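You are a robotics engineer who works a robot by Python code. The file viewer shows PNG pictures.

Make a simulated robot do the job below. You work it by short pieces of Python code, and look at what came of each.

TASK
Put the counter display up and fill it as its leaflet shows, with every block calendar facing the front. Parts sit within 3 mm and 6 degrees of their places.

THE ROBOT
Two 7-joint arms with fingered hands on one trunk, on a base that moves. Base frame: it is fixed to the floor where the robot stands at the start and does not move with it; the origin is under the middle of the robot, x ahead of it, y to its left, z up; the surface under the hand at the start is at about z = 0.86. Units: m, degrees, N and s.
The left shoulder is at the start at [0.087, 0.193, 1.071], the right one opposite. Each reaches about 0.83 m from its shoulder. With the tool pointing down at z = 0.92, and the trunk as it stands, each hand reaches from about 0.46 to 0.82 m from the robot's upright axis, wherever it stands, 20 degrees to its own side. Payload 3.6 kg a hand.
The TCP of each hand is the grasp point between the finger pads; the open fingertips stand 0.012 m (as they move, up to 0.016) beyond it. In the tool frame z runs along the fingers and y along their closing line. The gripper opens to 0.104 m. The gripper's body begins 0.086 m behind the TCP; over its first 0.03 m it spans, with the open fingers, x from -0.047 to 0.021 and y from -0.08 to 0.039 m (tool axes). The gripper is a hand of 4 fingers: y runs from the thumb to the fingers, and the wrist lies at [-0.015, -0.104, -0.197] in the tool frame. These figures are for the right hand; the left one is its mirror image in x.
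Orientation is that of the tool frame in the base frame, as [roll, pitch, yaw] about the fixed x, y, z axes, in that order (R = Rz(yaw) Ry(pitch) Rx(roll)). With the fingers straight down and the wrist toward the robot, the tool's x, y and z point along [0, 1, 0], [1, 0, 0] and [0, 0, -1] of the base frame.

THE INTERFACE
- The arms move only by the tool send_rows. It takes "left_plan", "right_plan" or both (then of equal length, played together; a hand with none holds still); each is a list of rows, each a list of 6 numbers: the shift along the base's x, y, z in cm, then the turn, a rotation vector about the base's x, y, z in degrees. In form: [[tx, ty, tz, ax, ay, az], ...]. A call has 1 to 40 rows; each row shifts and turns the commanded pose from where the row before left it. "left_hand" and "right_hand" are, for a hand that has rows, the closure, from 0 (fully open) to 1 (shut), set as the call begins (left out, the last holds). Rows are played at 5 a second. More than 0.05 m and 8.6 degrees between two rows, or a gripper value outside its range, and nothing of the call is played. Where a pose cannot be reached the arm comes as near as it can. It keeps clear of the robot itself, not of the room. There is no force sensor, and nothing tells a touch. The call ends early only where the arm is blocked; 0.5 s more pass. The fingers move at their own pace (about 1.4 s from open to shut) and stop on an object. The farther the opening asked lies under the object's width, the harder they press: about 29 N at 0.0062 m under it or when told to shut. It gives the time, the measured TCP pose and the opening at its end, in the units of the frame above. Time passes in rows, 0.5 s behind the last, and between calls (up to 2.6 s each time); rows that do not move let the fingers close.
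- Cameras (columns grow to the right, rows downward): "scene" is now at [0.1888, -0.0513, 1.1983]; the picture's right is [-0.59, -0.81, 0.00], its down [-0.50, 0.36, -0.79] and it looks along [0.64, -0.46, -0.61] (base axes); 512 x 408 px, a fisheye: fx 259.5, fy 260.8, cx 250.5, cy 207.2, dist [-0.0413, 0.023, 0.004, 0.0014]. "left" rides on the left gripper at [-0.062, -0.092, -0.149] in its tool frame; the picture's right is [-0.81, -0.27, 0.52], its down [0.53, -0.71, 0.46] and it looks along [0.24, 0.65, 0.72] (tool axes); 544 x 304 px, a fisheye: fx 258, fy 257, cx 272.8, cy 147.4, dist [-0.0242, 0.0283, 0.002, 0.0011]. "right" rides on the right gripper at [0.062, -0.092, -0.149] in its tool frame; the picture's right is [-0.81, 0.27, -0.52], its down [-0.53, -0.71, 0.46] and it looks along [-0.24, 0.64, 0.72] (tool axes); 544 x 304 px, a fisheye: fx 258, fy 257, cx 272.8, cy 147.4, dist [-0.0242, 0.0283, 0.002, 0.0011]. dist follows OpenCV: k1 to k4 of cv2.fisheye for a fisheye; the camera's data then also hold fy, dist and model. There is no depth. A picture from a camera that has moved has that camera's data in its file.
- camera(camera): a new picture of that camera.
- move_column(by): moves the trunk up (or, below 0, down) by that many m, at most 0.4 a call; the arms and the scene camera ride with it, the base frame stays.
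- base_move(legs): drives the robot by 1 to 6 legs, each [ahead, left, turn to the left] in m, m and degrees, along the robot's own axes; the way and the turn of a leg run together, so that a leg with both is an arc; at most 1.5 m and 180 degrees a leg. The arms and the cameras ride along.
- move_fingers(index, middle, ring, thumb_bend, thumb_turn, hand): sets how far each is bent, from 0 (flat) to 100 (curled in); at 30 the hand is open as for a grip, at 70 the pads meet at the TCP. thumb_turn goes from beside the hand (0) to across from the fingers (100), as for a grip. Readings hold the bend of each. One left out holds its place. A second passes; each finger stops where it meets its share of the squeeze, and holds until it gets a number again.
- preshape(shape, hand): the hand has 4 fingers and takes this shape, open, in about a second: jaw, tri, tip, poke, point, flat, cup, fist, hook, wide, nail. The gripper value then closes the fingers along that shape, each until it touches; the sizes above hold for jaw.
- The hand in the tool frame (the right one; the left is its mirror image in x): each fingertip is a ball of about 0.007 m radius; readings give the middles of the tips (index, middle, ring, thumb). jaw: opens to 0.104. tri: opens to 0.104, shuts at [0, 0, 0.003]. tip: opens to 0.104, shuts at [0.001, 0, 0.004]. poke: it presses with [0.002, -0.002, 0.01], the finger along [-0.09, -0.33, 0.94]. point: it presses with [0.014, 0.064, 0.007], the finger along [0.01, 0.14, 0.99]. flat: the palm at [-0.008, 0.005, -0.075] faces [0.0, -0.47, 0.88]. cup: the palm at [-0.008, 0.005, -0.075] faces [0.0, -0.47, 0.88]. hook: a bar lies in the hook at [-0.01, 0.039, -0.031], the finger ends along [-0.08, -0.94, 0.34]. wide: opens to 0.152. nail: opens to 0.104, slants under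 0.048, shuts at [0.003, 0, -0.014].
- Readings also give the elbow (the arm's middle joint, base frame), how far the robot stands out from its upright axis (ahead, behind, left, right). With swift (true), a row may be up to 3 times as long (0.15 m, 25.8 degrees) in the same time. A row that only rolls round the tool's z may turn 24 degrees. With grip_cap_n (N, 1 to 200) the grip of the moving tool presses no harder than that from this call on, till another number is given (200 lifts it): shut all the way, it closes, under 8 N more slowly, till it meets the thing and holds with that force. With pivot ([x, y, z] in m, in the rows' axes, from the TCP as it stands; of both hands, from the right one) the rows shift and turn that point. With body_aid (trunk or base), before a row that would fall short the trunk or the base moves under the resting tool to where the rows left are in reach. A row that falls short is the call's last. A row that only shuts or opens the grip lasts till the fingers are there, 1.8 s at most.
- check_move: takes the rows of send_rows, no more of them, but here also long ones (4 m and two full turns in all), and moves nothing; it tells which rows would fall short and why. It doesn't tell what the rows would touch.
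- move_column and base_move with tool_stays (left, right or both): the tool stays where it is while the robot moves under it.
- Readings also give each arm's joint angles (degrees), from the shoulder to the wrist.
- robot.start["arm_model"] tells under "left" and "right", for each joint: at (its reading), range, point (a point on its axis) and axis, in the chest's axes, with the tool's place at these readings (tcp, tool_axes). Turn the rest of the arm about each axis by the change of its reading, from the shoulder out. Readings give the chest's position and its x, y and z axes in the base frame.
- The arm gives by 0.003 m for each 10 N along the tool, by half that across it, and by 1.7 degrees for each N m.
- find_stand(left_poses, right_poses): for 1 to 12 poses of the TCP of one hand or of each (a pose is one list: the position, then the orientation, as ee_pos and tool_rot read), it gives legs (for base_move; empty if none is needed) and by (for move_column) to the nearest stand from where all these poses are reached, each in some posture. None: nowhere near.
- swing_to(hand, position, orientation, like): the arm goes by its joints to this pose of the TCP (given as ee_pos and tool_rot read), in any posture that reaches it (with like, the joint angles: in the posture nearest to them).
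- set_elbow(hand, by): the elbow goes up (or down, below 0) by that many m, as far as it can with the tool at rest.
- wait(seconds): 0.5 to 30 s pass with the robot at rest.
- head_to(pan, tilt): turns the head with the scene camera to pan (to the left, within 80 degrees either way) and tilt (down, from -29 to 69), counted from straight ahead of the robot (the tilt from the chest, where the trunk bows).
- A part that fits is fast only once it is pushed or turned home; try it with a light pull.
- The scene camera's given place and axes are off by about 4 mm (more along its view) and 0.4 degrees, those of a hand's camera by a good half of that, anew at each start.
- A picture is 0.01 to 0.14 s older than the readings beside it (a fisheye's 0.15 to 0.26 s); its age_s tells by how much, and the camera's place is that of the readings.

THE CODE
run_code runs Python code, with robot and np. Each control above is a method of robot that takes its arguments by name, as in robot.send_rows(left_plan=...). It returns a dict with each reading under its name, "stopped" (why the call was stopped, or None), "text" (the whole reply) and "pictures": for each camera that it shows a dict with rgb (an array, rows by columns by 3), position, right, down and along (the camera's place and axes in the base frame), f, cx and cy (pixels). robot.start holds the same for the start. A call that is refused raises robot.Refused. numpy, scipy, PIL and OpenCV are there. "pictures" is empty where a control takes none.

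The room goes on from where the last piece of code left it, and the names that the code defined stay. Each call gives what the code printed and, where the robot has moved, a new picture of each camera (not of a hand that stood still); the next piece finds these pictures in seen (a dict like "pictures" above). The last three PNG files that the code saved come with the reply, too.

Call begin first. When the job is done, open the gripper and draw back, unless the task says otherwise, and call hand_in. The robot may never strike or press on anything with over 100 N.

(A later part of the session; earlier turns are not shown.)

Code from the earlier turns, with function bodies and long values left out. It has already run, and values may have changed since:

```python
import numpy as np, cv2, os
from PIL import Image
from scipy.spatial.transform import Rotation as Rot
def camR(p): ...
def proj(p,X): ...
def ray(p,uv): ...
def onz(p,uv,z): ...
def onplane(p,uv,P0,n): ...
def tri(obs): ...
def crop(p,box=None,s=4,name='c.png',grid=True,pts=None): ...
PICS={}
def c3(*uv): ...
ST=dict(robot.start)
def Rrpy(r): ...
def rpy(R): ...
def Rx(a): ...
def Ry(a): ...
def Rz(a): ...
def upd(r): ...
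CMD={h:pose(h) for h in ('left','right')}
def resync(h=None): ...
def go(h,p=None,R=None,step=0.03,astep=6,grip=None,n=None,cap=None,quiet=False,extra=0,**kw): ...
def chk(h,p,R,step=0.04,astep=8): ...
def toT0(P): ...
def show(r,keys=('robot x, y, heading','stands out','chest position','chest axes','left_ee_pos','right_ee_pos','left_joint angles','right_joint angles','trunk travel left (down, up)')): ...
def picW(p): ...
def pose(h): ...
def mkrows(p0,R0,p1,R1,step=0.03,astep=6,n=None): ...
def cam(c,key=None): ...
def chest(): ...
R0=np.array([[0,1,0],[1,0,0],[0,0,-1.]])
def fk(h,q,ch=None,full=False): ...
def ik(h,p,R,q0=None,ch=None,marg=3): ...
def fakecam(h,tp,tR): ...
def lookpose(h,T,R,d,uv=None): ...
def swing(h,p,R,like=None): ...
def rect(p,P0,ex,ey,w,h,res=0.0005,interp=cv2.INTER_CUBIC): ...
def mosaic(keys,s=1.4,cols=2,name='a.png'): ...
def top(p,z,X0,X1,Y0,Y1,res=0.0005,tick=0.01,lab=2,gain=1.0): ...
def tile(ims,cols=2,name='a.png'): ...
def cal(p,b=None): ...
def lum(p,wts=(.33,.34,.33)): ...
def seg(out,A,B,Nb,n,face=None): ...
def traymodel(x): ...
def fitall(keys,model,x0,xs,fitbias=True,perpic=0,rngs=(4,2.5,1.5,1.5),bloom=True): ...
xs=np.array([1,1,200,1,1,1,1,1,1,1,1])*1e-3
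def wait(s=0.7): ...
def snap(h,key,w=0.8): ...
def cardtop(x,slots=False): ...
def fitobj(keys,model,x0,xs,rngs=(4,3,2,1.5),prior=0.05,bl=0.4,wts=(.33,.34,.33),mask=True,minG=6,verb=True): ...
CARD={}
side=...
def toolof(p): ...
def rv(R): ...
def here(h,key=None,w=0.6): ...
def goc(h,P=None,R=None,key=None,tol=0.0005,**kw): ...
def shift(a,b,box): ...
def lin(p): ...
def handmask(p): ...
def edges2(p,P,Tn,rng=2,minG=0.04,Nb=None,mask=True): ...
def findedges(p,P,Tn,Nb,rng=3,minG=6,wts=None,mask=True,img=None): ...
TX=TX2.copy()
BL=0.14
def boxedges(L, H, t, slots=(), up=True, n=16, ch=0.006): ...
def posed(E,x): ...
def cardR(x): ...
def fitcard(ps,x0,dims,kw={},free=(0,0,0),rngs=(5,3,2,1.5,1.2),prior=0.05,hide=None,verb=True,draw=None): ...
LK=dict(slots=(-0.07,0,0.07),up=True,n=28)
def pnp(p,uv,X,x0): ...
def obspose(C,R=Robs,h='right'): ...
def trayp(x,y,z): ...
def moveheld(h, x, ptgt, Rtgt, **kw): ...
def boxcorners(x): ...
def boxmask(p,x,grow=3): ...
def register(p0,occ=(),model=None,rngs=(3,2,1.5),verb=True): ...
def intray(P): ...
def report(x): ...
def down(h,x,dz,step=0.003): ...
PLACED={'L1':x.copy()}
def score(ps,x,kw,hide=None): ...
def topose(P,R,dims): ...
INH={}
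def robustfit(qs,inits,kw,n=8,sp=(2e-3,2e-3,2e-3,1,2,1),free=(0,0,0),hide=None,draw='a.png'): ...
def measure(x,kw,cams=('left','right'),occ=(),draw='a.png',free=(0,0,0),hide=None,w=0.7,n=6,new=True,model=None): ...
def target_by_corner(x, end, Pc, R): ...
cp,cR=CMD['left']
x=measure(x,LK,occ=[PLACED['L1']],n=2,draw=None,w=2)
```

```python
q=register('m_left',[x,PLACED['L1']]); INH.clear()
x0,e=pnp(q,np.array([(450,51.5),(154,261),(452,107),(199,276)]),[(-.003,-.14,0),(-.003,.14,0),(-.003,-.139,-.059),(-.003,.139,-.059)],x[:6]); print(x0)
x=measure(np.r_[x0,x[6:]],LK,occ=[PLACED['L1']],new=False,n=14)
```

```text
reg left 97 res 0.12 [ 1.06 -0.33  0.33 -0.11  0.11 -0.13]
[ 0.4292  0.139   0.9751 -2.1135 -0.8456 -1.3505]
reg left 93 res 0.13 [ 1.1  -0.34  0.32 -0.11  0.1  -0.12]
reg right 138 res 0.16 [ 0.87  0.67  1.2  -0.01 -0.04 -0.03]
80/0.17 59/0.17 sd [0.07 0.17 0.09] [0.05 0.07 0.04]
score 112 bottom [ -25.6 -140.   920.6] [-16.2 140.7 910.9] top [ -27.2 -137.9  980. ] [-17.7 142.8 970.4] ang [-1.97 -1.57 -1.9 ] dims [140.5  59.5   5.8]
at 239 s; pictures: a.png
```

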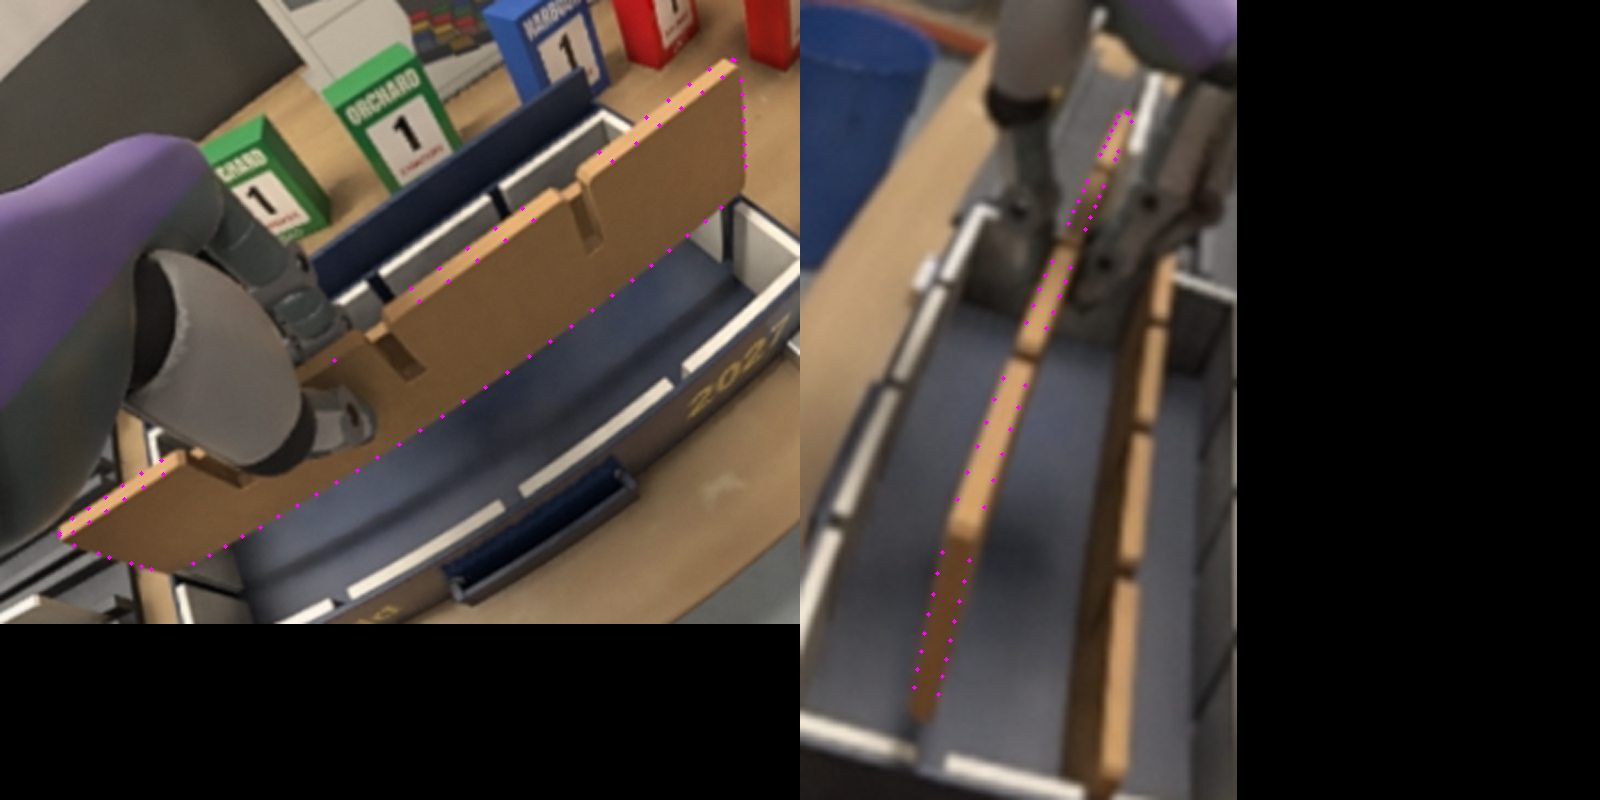

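```python
def ends(x): return intray(np.array([[0,-x[6],-x[7]],[0,x[6],-x[7]]])@cardR(x).T+x[:3])
for it in range(5):
    x=moveheld('left',x,trayp(-0.0208,-0.0001,0.9085+0.0595+0.003),Rz(TX[2]),step=0.004,astep=1.5,quiet=True)
    x=measure(x,LK,occ=[PLACED['L1']],n=4,draw=None,w=0.8); b=ends(x)
    if np.abs(b[:,0]+0.0208).max()<0.0004 and abs(b[:,1].mean())<0.0005 and abs(x[3])<0.4: break
```

```text
reg left 96 res 0.16 [ 1.47 -0.69 -0.6  -0.18  0.08 -0.05]
reg right 134 res 0.15 [ 0.69  0.41  1.1  -0.04 -0.03 -0.08]
80/0.16 59/0.15 sd [0.07 0.15 0.1 ] [0.05 0.07 0.04]
score 110 bottom [ -19.6 -141.4  911.4] [-21.  139.6 912. ] top [ -19.6 -141.5  970.9] [-21.  139.5 971.5] ang [0.12 0.03 0.29] dims [140.5  59.5   5.8]
reg left 99 res 0.11 [-0.48 -1.67 -0.46 -0.14 -0.03 -0.08]
reg right 132 res 0.16 [ 0.72  0.5   1.12 -0.03 -0.01 -0.06]
80/0.15 61/0.15 sd [0.07 0.17 0.09] [0.05 0.07 0.04]
score 107 bottom [ -21.1 -140.4  911.4] [-22.5 140.6 911.9] top [ -20.9 -140.5  970.9] [-22.4 140.5 971.4] ang [0.11 0.14 0.3 ] dims [140.5  59.5   5.8]
reg left 96 res 0.12 [-0.25 -1.55 -0.64 -0.15  0.09 -0.11]
reg right 134 res 0.16 [ 0.83  0.63  1.15 -0.01 -0.03 -0.05]
81/0.16 59/0.14 sd [0.07 0.17 0.09] [0.05 0.07 0.04]
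score 106 bottom [ -19.9 -140.2  911.1] [-21.6 140.8 912. ] top [ -19.8 -140.4  970.6] [-21.5 140.6 971.5] ang [0.18 0.14 0.35] dims [140.5  59.5   5.8]
reg left 93 res 0.12 [ 0.63 -1.12 -0.75 -0.12  0.05 -0.02]
reg right 137 res 0.16 [ 0.84  0.49  1.16 -0.04 -0.03 -0.06]
81/0.14 61/0.18 sd [0.07 0.17 0.09] [0.05 0.06 0.04]
score 111 bottom [ -20.8 -141.6  912.5] [-20.1 139.4 911. ] top [ -20.9 -141.3  972. ] [-20.2 139.7 970.5] ang [-0.31 -0.08 -0.15] dims [140.5  59.5   5.8]
reg left 98 res 0.12 [-0.66 -0.63 -1.35 -0.06  0.03 -0.05]
reg right 133 res 0.17 [ 0.73  0.49  1.13 -0.03 -0.02 -0.06]
82/0.18 59/0.18 sd [0.07 0.18 0.1 ] [0.06 0.07 0.04]
score 103 bottom [ -20.1 -139.6  907.9] [-21.6 141.4 912.6] top [ -20.1 -140.5  967.4] [-21.6 140.4 972.1] ang [ 0.96 -0.    0.32] dims [140.5  59.5   5.8]
at 246 s; pictures: scene, left
```

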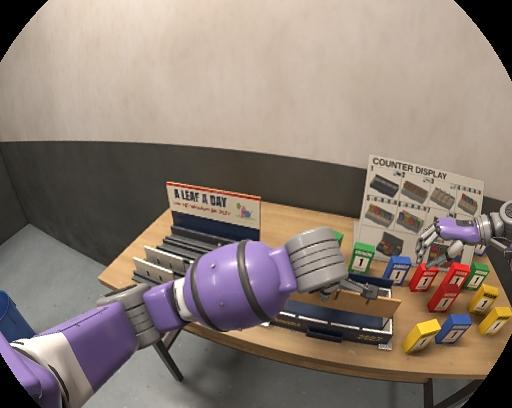

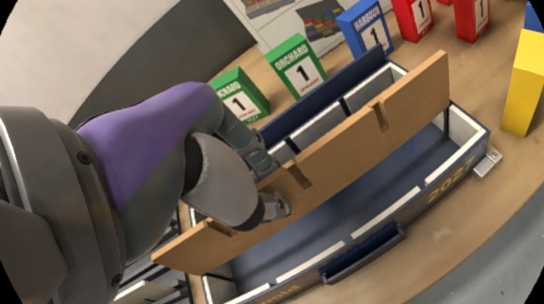

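```python
for it in range(6):
    x=moveheld('left',x,trayp(-0.0202,-0.0001,0.9085+0.0595+0.003),Rz(TX[2])@Rx(-0.1),step=0.004,astep=1.5,quiet=True)
    x=measure(x,LK,occ=[PLACED['L1']],n=4,draw=None,w=0.6); b=ends(x)
    ok=np.abs(b[:,0]+0.0202).max()<0.00065 and abs(b[:,1].mean())<0.00065 and abs(x[3])<0.6
    if ok: break
if ok:
    x=down('left',x,0.011,0.003); x=measure(x,LK,occ=[PLACED['L1']],n=8)
```

```text
reg left 93 res 0.10 [-0.26 -0.28  0.42 -0.08 -0.02 -0.04]
reg right 135 res 0.17 [ 0.86  0.56  1.23 -0.03 -0.03 -0.06]
82/0.14 58/0.18 sd [0.08 0.18 0.1 ] [0.06 0.07 0.04]
score 107 bottom [ -20.2 -141.4  912.7] [-19.9 139.6 910.9] top [ -20.3 -141.   972.2] [-20.1 140.  970.4] ang [-0.36 -0.12 -0.05] dims [140.5  59.5   5.8]
reg left 94 res 0.11 [-0.42 -0.23 -0.05 -0.07  0.07  0.04]
reg right 135 res 0.16 [ 0.72  0.44  1.17 -0.03 -0.02 -0.07]
81/0.16 58/0.20 sd [0.08 0.18 0.1 ] [0.06 0.07 0.04]
score 107 bottom [ -20.4 -141.1  911.4] [-20.  139.9 911.8] top [ -20.4 -141.1  970.9] [-20.1 139.9 971.3] ang [ 0.08 -0.05 -0.08] dims [140.5  59.5   5.8]
left at [0.4349 0.1585 0.9429] err mm [-1.9 -2.3 -2.3] deg [ 0.1 -0.2 -0.4] w 0.0002 t 249.8
reg left 95 res 0.10 [-0.29 -0.61  0.59 -0.16  0.01  0.07]
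reg right 133 res 0.15 [ 0.74  0.63  1.13 -0.01 -0.02 -0.05]
74/0.15 56/0.17 sd [0.08 0.26 0.11] [0.06 0.07 0.04]
score 101 bottom [ -20.2 -137.5  889.5] [-19.7 142.8 910.1] top [ -19.7 -141.8  948.9] [-19.2 138.4 969.4] ang [ 4.19  0.5  -0.08] dims [140.5  59.5   5.8]
at 251 s; pictures: scene, left, a.png
```

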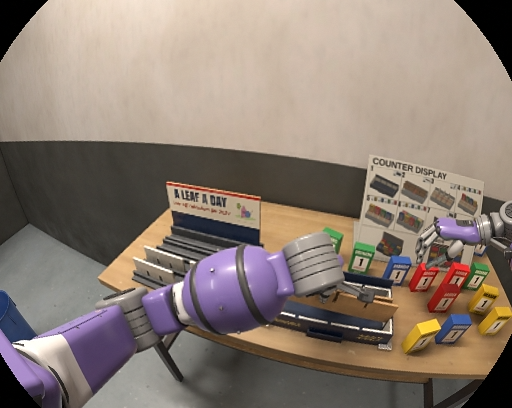

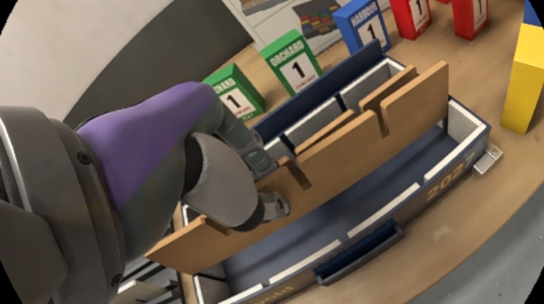

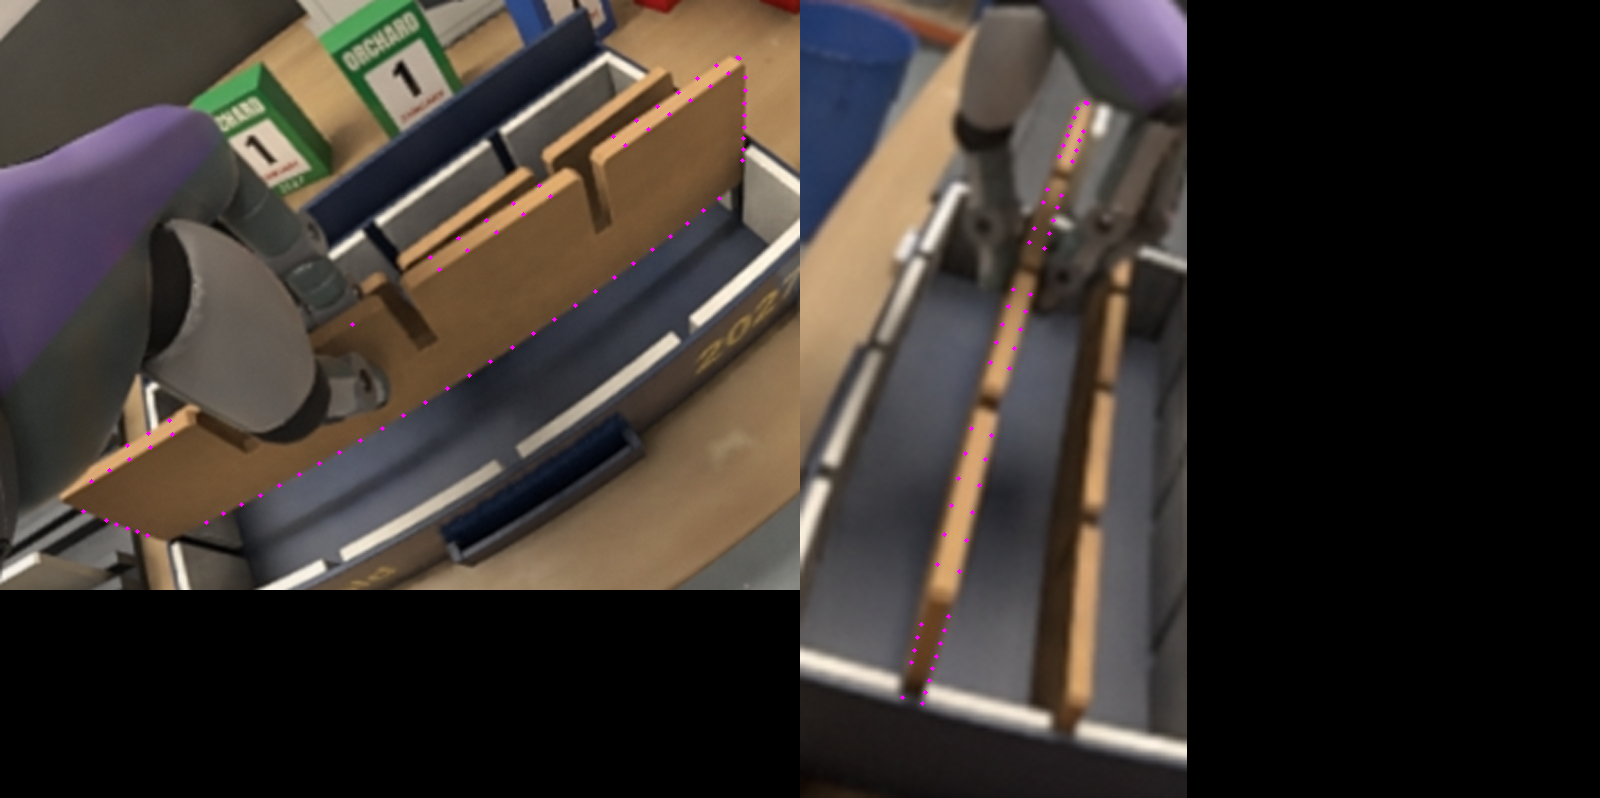

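```python
def face(q,x,y0,y1,z0,z1,res=0.0001,sx=-1):
    R=cardR(x); P0=x[:3]+R@np.array([sx*x[8]/2,y1,z1])
    o=np.ascontiguousarray(rect(q,P0,-R[:,1],-R[:,2],y1-y0,z1-z0,res))
    o=np.ascontiguousarray((255*(o/255.)**0.7).astype(np.uint8))
    L,H=x[6],x[7]
    f=lambda y,z:(int((y1-y)/res),int((z1-z)/res))
    cv2.rectangle(o,f(L,0),f(-L,-H),(255,0,255),1)
    return o
q0=cal(PICS['L2up']); xx=fitcard([q0],np.array([0.4951,0.4948,1.0266,0.81,-5.77,7.03]),(0.1405,0.0595,0.0058),LK,rngs=(1.5,1.2))
q=register('m_left',[x,PLACED['L1']])
tile([face(q0,xx,0.115,0.155,-0.075,-0.035),face(q0,xx,-0.155,-0.115,-0.075,-0.035),face(q0,xx,-0.09,-0.05,-0.035,0.005),face(q,x,0.115,0.155,-0.075,-0.035)],cols=4)
def sideY(q,Y,X0,X1,Z0,Z1,res=0.00008):
    o=side(q,Y,X0,X1,Z0,Z1,res,0.005); return np.ascontiguousarray((255*(o/255.)**0.7).astype(np.uint8))
tile([sideY(register(k,verb=False),0.2732,0.415,0.447,0.88,0.915) for k in ('cr1','cr2','cr4','cr5')],cols=4,name='b.png')
```

```text
78/0.17 sd [0.19 0.53 0.13] [0.15 0.1  0.16]
reg left 95 res 0.10 [-0.29 -0.61  0.59 -0.16  0.01  0.07]
at 251 s; pictures: a.png, b.png
```

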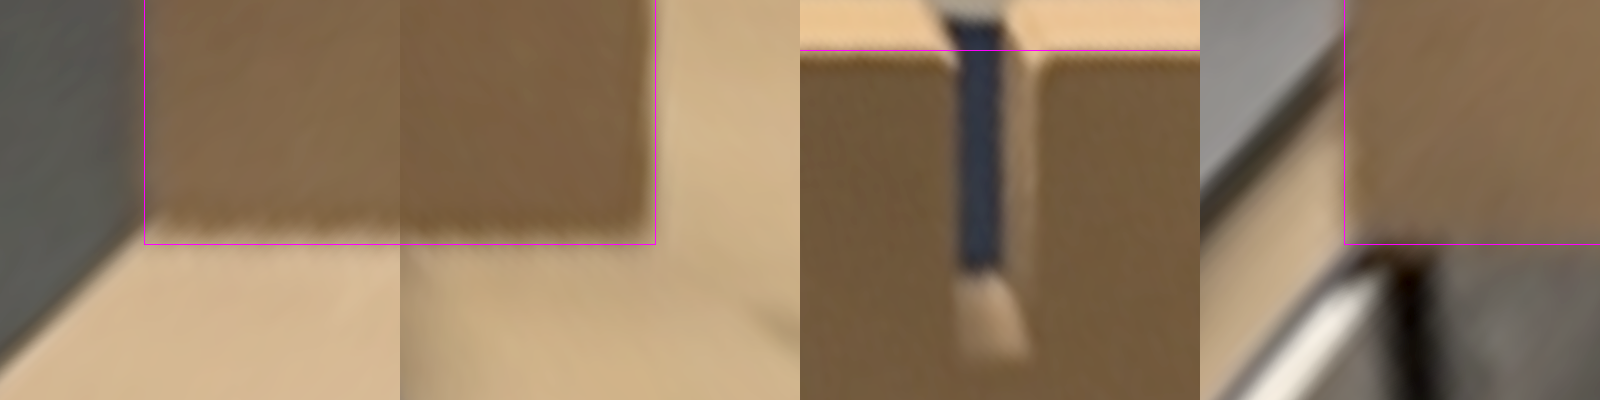

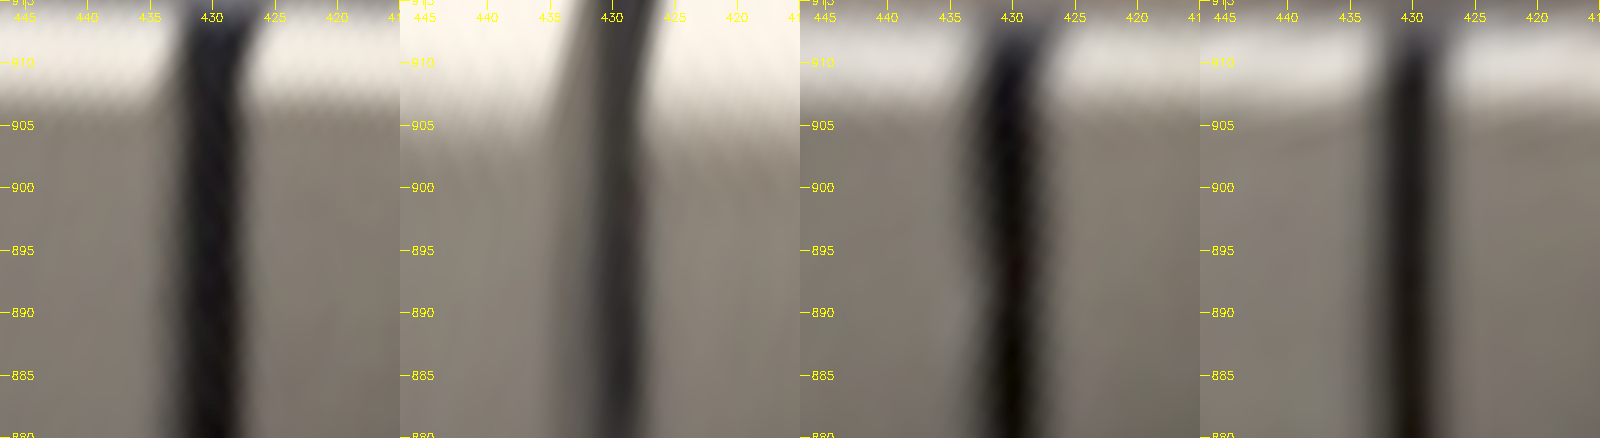

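```python
R=Rz(TX[2])@Rx(2.0)
x=moveheld('left',x,target_by_corner(x,1,trayp(-0.0209,0.1402,0.9098),R),R,step=0.002,astep=0.8)
x[3]=0.6; x=measure(x,LK,occ=[PLACED['L1']],n=10,draw=None)
q=register('m_left',[x,PLACED['L1']])
im=dict(q); im['rgb']=np.clip(255*(q['rgb']/255.)**0.7,0,255).astype(np.uint8)
pts=proj(q,[trayp(-0.025,0.1373,0.9085),trayp(-0.025,0.1415,0.9085)])
a=crop(im,(170,250,230,304),s=12,name=None,pts=pts)
pts=proj(q,[trayp(-0.025,-0.1373,0.9085),trayp(-0.025,-0.1415,0.9085)])
b=crop(im,(420,75,480,129),s=12,name=None,pts=pts); tile([a,b],name='b.png')
```

```text
left at [0.4324 0.1586 0.9463] err mm [-3.1 -1.  -3.2] deg [-0.1 -0.4 -0.2] w 0.0003 t 251.4
reg left 99 res 0.12 [ 0.52 -0.72 -0.7  -0.13  0.11 -0.03]
reg right 136 res 0.18 [ 0.74  0.52  1.07 -0.03 -0.02 -0.06]
71/0.18 63/0.22 sd [0.07 0.22 0.11] [0.06 0.07 0.04]
score 97 bottom [ -20.2 -141.1  903.8] [-21.8 139.9 904.9] top [ -20.4 -141.3  963.3] [-22.  139.7 964.4] ang [ 0.22 -0.26  0.32] dims [140.5  59.5   5.8]
reg left 97 res 0.13 [ 0.56 -0.73 -0.7  -0.13  0.1  -0.02]
at 252 s; pictures: scene, left, b.png
```

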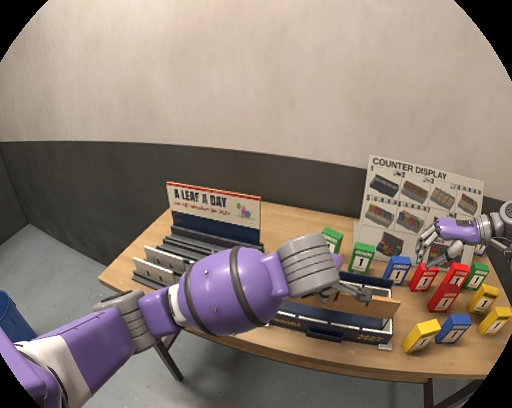

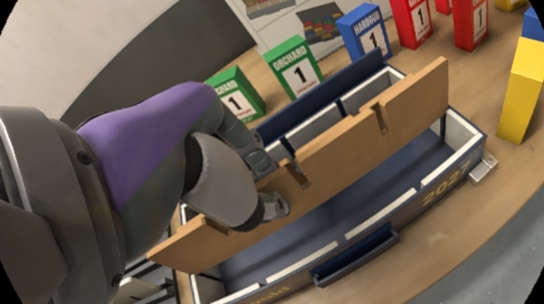

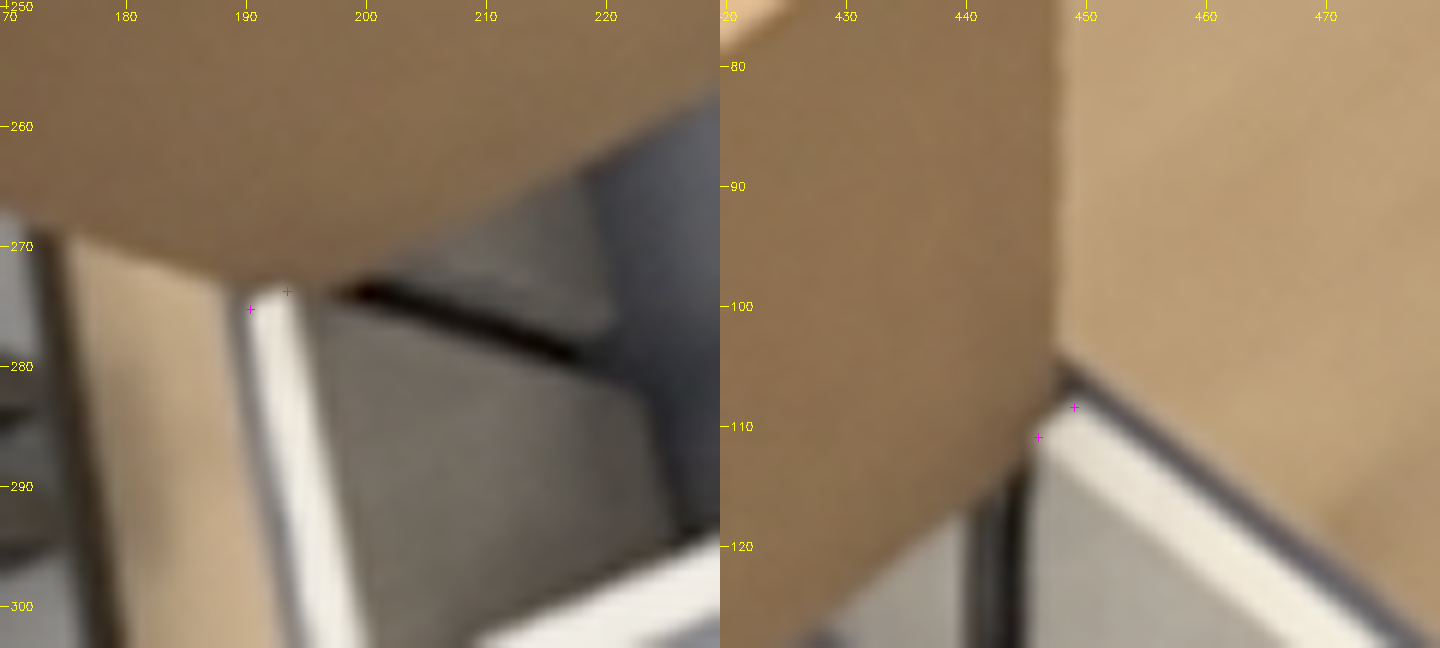

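```python
cp,cR=CMD['left']
go('left',cp+[0,0,-0.001],Rz(-1.5)@cR,n=3)
x[2]-=0.001; x=measure(x,LK,occ=[PLACED['L1']],n=8,draw=None)
```

```text
left at [0.433  0.1584 0.947 ] err mm [-2.5 -1.2 -1.5] deg [-0.2 -0.2 -0.3] w 0.0003 t 253.2
reg left 95 res 0.10 [ 0.13 -0.27  0.05 -0.14 -0.   -0.12]
reg right 135 res 0.17 [ 0.72  0.63  1.07 -0.02 -0.02 -0.04]
79/0.21 63/0.17 sd [0.06 0.22 0.09] [0.05 0.07 0.04]
score 99 bottom [ -21.5 -141.3  902.6] [-20.3 139.7 903.6] top [ -22.  -141.5  962.1] [-20.8 139.5 963.1] ang [ 0.22 -0.39 -0.25] dims [140.5  59.5   5.8]
at 254 s; pictures: scene
```

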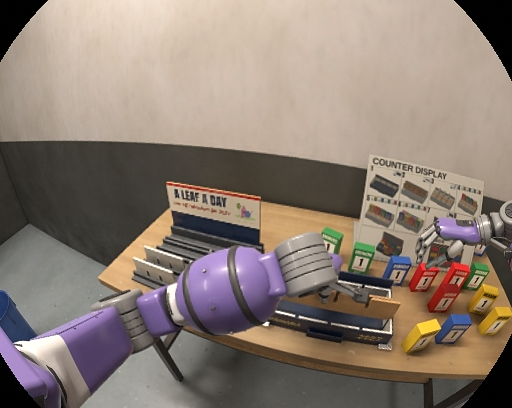

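```python
def path(h,poses,**kw):
    rows=[]; p0,Rp=CMD[h]
    for P,R in poses:
        rows+=mkrows(p0,Rp,np.array(P),R,n=1); p0,Rp=np.array(P),R
    r=upd(robot.send_rows(**{h+'_plan':rows},**kw)); CMD[h]=(p0,Rp)
    if r.get('stopped'): print(r['text'][:500]); resync(h)
    return r
def wiggle(h,dz,amp=0.7,n=8,bias=0):
    cp,cR=CMD[h]
    path(h,[(cp+[0,0,-dz*(i+1)/n],Rz(bias+(amp*(1 if i%2==0 else -1) if i<n-1 else 0))@cR) for i in range(n)])
wiggle('left',0.012,0.9,8,0.6)
x[2]-=0.012; x=measure(x,LK,occ=[PLACED['L1']],n=8,draw=None)
```

```text
reg left 92 res 0.14 [ 0.53  0.09 -0.93 -0.05  0.1  -0.13]
reg right 139 res 0.18 [ 0.81  0.74  1.1  -0.   -0.02 -0.04]
80/0.17 60/0.12 sd [0.06 0.18 0.08] [0.05 0.07 0.04]
score 108 bottom [ -21.4 -140.9  890.5] [-20.3 140.1 891.8] top [ -21.3 -141.2  950. ] [-20.2 139.8 951.3] ang [ 0.26  0.05 -0.22] dims [140.5  59.5   5.8]
at 256 s; pictures: scene, left
```

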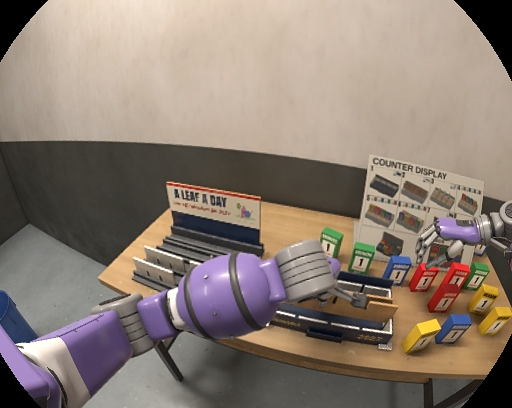

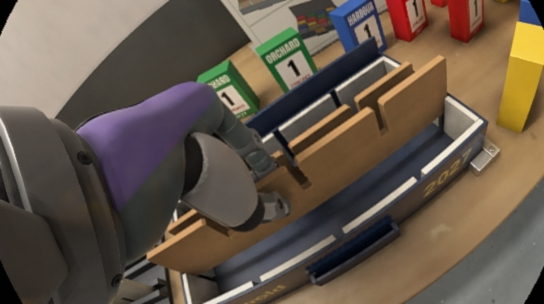

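```python
wiggle('left',0.014,0.9,8,0.1); x[2]-=0.014; x=measure(x,LK,occ=[PLACED['L1']],n=6,draw=None)
dz=ends(x)[:,2].min()-0.8655
if abs(x[3])<1.2:
    wiggle('left',dz,0.9,8,0); x[2]-=dz; x=measure(x,LK,occ=[PLACED['L1']],n=6,draw=None)
    go('left',grip=0.88,extra=3); x[2]=0.9228; x=measure(x,LK,occ=[PLACED['L1']],n=6)
```

```text
reg left 94 res 0.08 [-1.01 -1.13 -0.87 -0.17  0.08 -0.04]
reg right 137 res 0.20 [ 0.73  0.36  1.35 -0.05 -0.01 -0.05]
79/0.15 60/0.18 sd [0.06 0.21 0.08] [0.06 0.07 0.04]
score 106 bottom [ -21.4 -139.8  877.4] [-20.1 141.2 877.1] top [ -21.5 -139.7  936.9] [-20.2 141.3 936.6] ang [-0.06 -0.1  -0.27] dims [140.5  59.5   5.8]
reg left 98 res 0.12 [-0.3  -0.77  0.36 -0.11  0.05 -0.06]
reg right 131 res 0.18 [ 1.07  0.75  1.35 -0.   -0.06 -0.03]
80/0.15 56/0.21 sd [0.07 0.19 0.09] [0.06 0.07 0.04]
score 102 bottom [ -21.3 -139.7  866.3] [-19.9 141.3 865.2] top [ -21.7 -139.4  925.8] [-20.3 141.6 924.7] ang [-0.23 -0.34 -0.28] dims [140.5  59.5   5.8]
left at [0.432  0.1584 0.9087] err mm [-3.5 -1.2 -2.1] deg [-0.1 -0.3 -0.3] w 0.0118 t 263.7
reg left 98 res 0.11 [ 1.54  0.82 -0.88  0.3  -0.09 -0.09]
reg right 132 res 0.23 [-1.06  1.    0.82  0.02  0.18 -0.1 ]
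76/0.23 54/0.18 sd [0.07 0.19 0.1 ] [0.06 0.1  0.04]
score 94 bottom [ -20.7 -139.   863. ] [-20.5 142.  862.9] top [ -20.9 -139.   922.5] [-20.7 142.  922.4] ang [-0.02 -0.2  -0.04] dims [140.5  59.5   5.8]
at 264 s; pictures: scene, left, a.png
```

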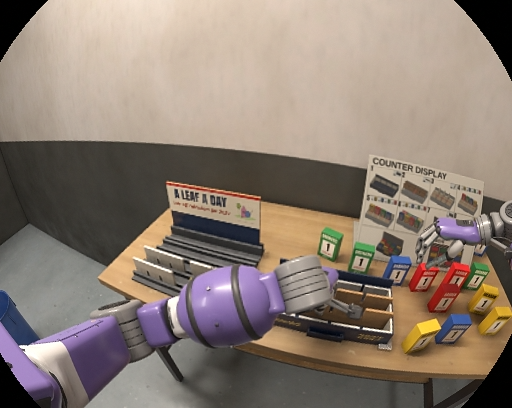

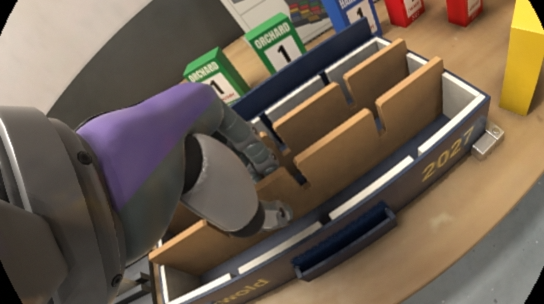

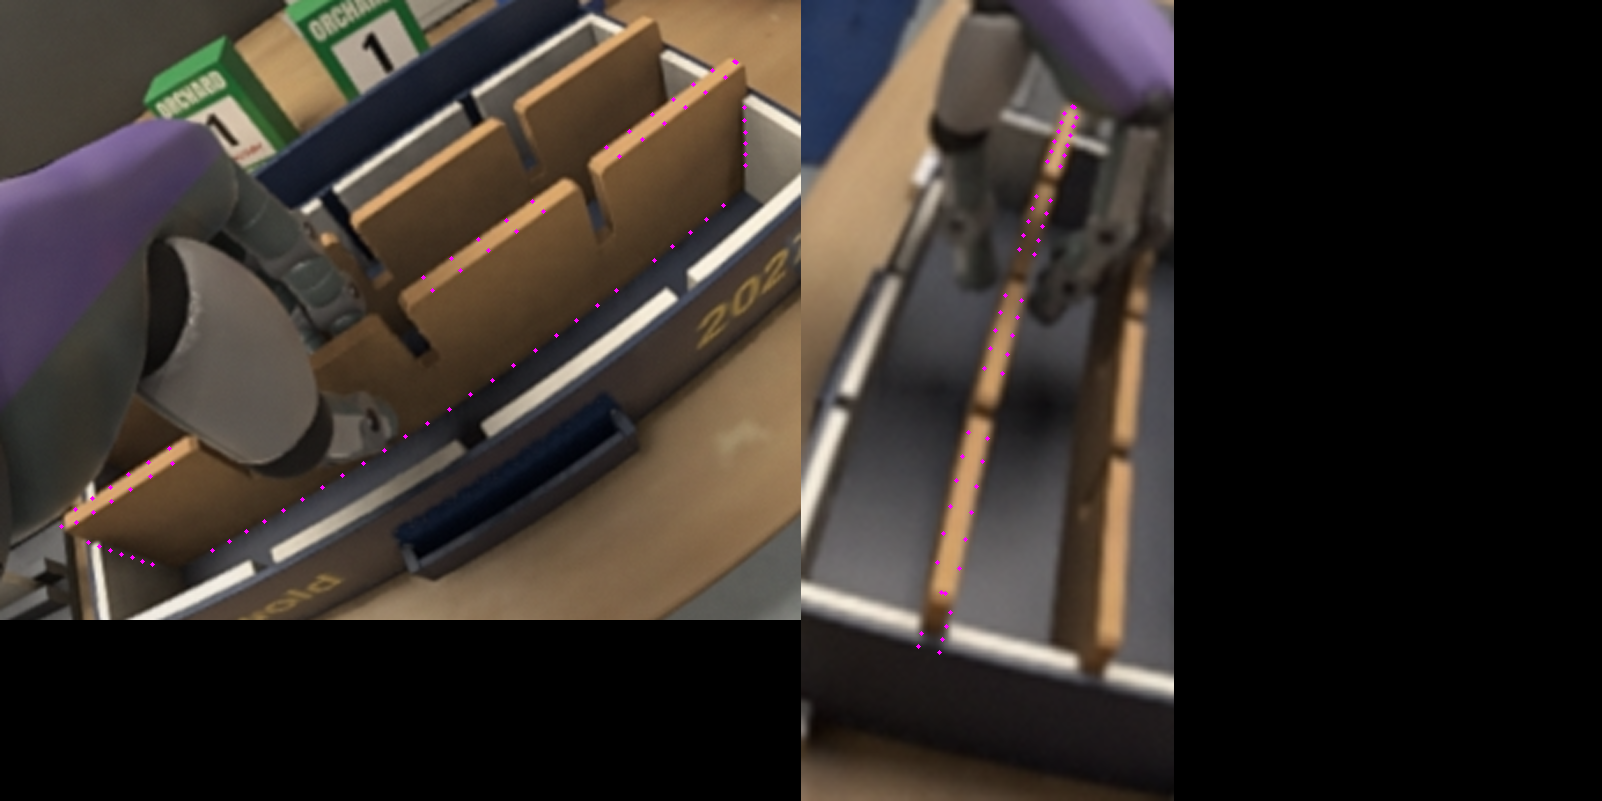

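```python
PLACED['L2']=x.copy(); INH.clear()
go('left',CMD['left'][0]+[-0.001,0,0.03],step=0.006); go('left',[0.45,0.24,1.0],R0); snap('left','d0')
go('left',[0.47,0.2,1.01],Ry(20)@R0,quiet=True); snap('left','d1')
go('left',[0.44,0.22,1.02],Rz(-50)@R0,quiet=True); snap('left','d2')
go('left',[0.44,0.42,1.05],R0,quiet=True); snap('right','d3')
go('right',[0.46,0.04,1.0],R0,quiet=True); snap('right','d4')
go('right',[0.48,0.07,1.01],Ry(20)@R0,quiet=True); snap('right','d5')
go('right',[0.44,0.03,1.03],Rz(45)@R0,quiet=True); snap('right','d6')
upd(robot.head_to(pan=0,tilt=45)); go('right',[0.44,-0.12,1.08],Rz(30)@R0,quiet=True); snap('scene','d7')
def refit_tray(keys,occ):
    global TX
    qs=[]
    for k in keys:
        q=cal(PICS[k]); M=handmask(q); M=np.zeros(q['rgb'].shape[:2],np.uint8) if M is None else M.copy()
        for o in occ: M|=boxmask(q,o)
        q['mask']=M; qs.append(q)
    out=[]
    for q in qs:
        r=fitobj([q],lambda z:traymodel(np.r_[z,TX[3:]]),TX[:3],xs[:3],rngs=(3,2,1.5),bl=BL,verb=False); out.append(r)
    out=np.array(out); print(np.round((out-TX[:3])*[1000,1000,1],2)); return out
o=refit_tray([f'd{i}' for i in range(8)],list(PLACED.values())); print(o.mean(0),TX[:3])
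tile([top(register(k,list(PLACED.values()),verb=False),0.9228,0.37,0.55,-0.02,0.30,res=0.0004) for k in ('d1','d5','d0','d4')])
```

```text
left at [0.4332 0.1573 0.9371] err mm [-1.3 -2.3 -3.7] deg [-0.1 -0.2 -0.3] w 0.0123 t 266.1
left at [0.4464 0.2396 0.9975] err mm [-3.6 -0.4 -2.5] deg [-0.2 -0.3 -0.3] w 0.0121 t 267.2
[[-0.13 -0.   -0.03]
 [ 0.12 -1.01 -0.01]
 [ 0.9  -0.11 -0.07]
 [-1.01  0.48  0.05]
 [ 0.37  0.6   0.1 ]
 [-0.01  1.18 -0.08]
 [-0.09 -0.37  0.  ]
 [ 0.65  0.45  0.04]]
[0.4533 0.136  0.6086] [0.4532 0.1359 0.6068]
at 289 s; pictures: scene, right, left, a.png
```

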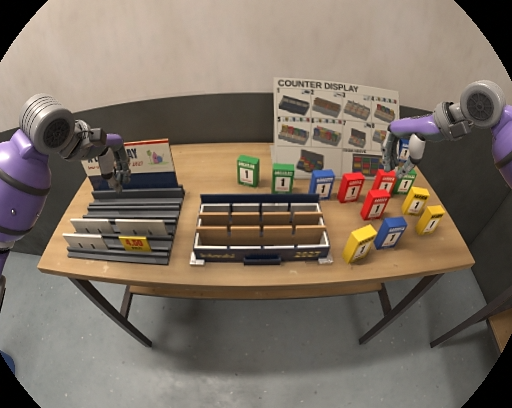

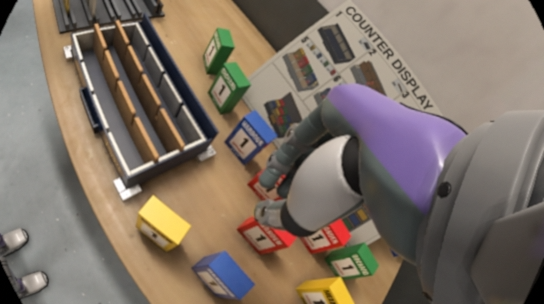

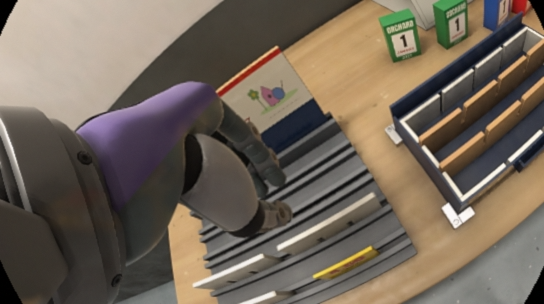

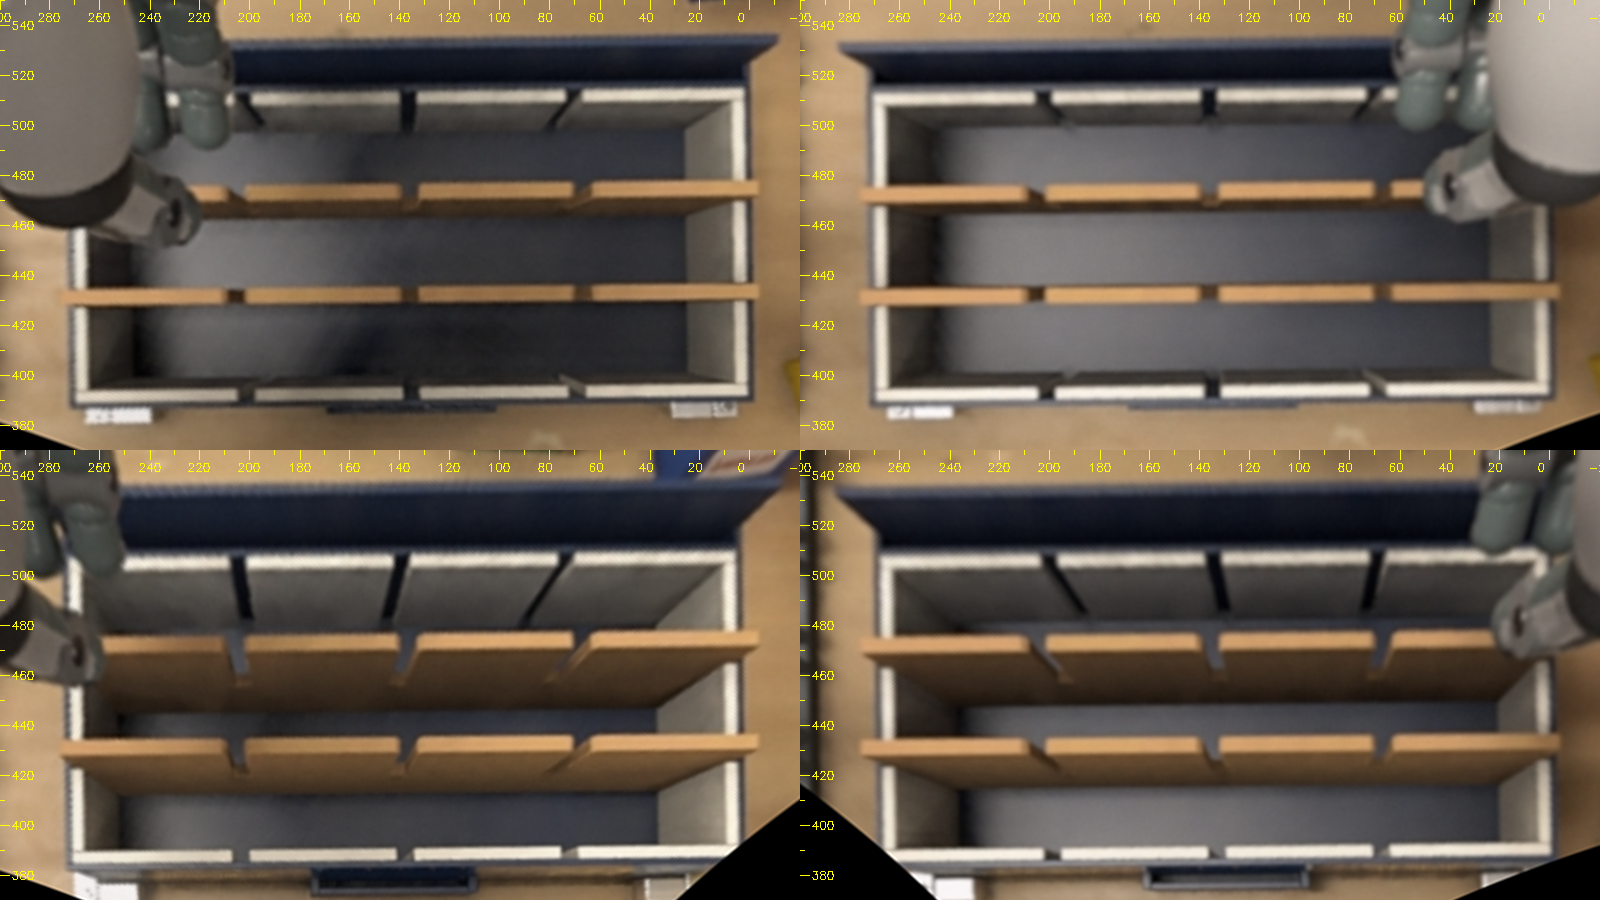

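```python
go('left',[0.45,0.33,1.06],R0,quiet=True)
upd(robot.preshape(shape='tri',hand='left')); print(ST['left_fingertips'],ST['left_bend'])
go('left',grip=0.94,extra=6); print(ST['left_fingertips'],ST['left_bend'])
R=Rx(50)@Rz(72)@R0; P=lookpose('right',[0.46,0.33,1.10],R,0.28)+[-0.005,0,0]; t=chk('right',P,R); print(t[:150])
go('right',P,R,quiet=True); a=side(cal(snap('right','tri1')),0.324,0.37,0.54,1.03,1.2,0.00025)
q=cal(snap('scene','tri2',0)); b=crop(q,(60,90,230,260),s=4,name=None)
tile([a,b])
```

```text
[[-0.0089, 0.0561, 0.0038], [0.0087, 0.0574, 0.0048], [0.0257, -0.0078, -0.0513], [-0.0003, -0.0589, 0.002]] [32.0, 31.0, 92.0, 33.0, 97.0]
left at [0.4484 0.329  1.0579] err mm [-1.6 -1.  -2.1] deg [-0.6 -0.1 -0.6] w 0.007 t 293.9
[[-0.009, 0.01, 0.0041], [0.0094, 0.0098, 0.0044], [0.0252, -0.0076, -0.0552], [0.0001, -0.0107, 0.0028]] [68.0, 68.0, 95.0, 67.0, 100.0]
every row is in reach
right fingertips at the last pose, as now bent (base frame): [[0.541, -0.224, 1.124], [0.549, -0.238, 1.12], [0.557, -0.252, 1.1
at 298 s; pictures: scene, right, left, a.png
```

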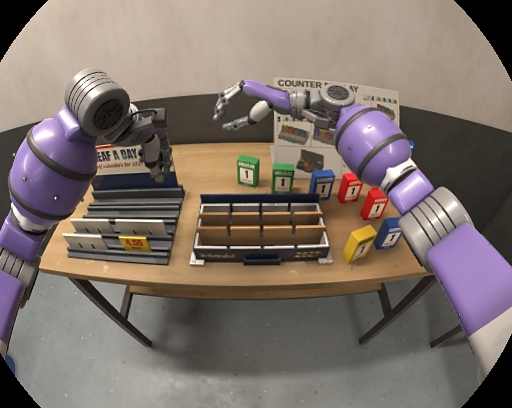

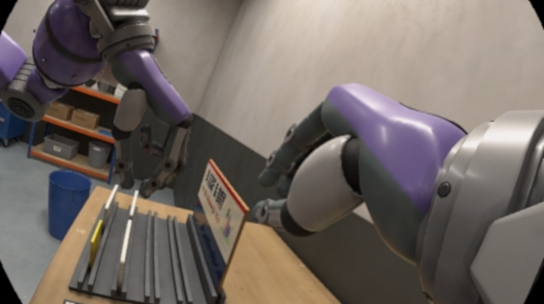

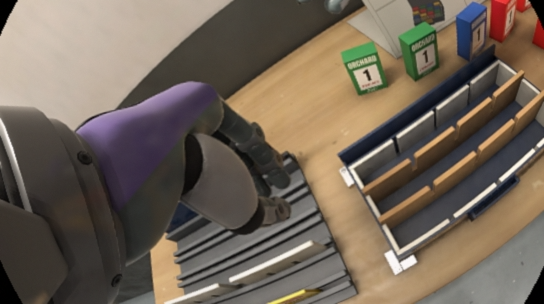

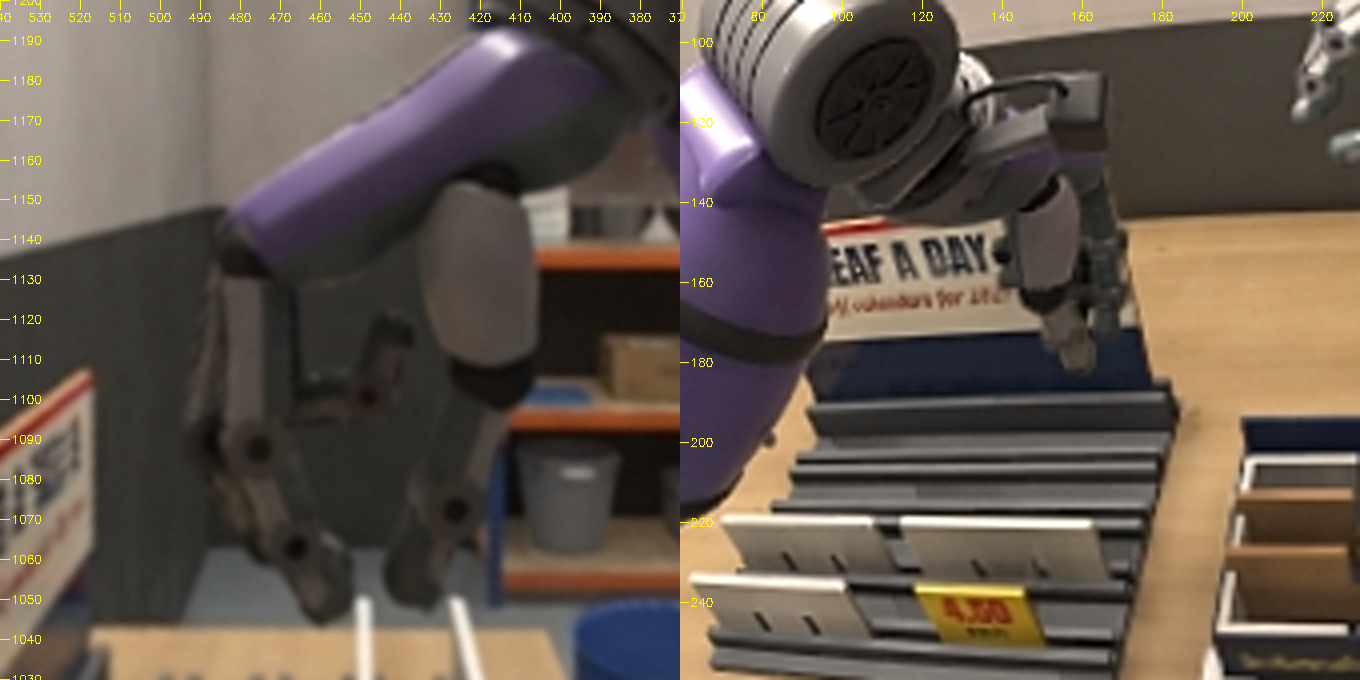

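```python
ERR={'left':[],'right':[]}
_go=go
def go(h,*a,**k):
    r=_go(h,*a,**k); pm,Rm=pose(h); cp,cR=CMD[h]
    try: pc=toolof(picW(r['pictures'][h])|{'cam':h})[0]
    except Exception: pc=pm
    ERR[h].append(np.r_[(pm+pc)/2-cp,rv(Rm@cR.T)]); return r
def fix(h,n=4):
    if len(ERR[h])<2: return
    e=np.median(ERR[h][-n:],0); cp,cR=CMD[h]; CMD[h]=(cp+e[:3],Rot.from_rotvec(np.radians(e[3:])).as_matrix()@cR); ERR[h][:]=[v-e for v in ERR[h][-n:]]; print('fix',h,np.round(e[:3]*1000,1),np.round(e[3:],2))
def hover_card(n,z=0.914,grip=0.82,dy=0):
    c=CARD[n]; Rg=Rz(c[2])@R0; G=np.array([c[0],c[1],z])+Rz(c[2])@[0,dy,0]
    go('left',G+[0,0,0.09],Rg,grip=grip,quiet=True); go('left',G+[0,0,0.06],quiet=True); go('left',G+[0,0,0.04],quiet=True); fix('left',3)
    go('left',G+[0,0,0.028],Rg,step=0.01); return G,Rg
G,Rg=hover_card('S1')
R=Rx(35)@Rz(62)@R0; P=obspose([0.448,0.07,1.11],R); t=chk('right',P,R); print(P,t[:100])
go('right',P,R); q=cal(snap('right','side12'))
Image.fromarray(side(q,G[1],0.38,0.52,0.87,1.0,0.0002)).save('a.png')
```

```text
fix left [-1.7 -3.3 -1.2] [-0.   -0.   -0.13]
left at [0.4444 0.4219 0.9402] err mm [-1.8  0.4 -1.8] deg [-0.   0.  -0.1] w 0.0195 t 301.3
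[0.5458 0.1977 1.0194] every row is in reach
right fingertips at the last pose, as now bent (base frame): [[0.533, -0.236, 
right at [0.5432 0.1969 1.0174] err mm [-2.6 -0.8 -2. ] deg [ 0.1 -0.1 -0. ] w 0.0111 t 302.5
at 303 s; pictures: scene, right, left, a.png
```

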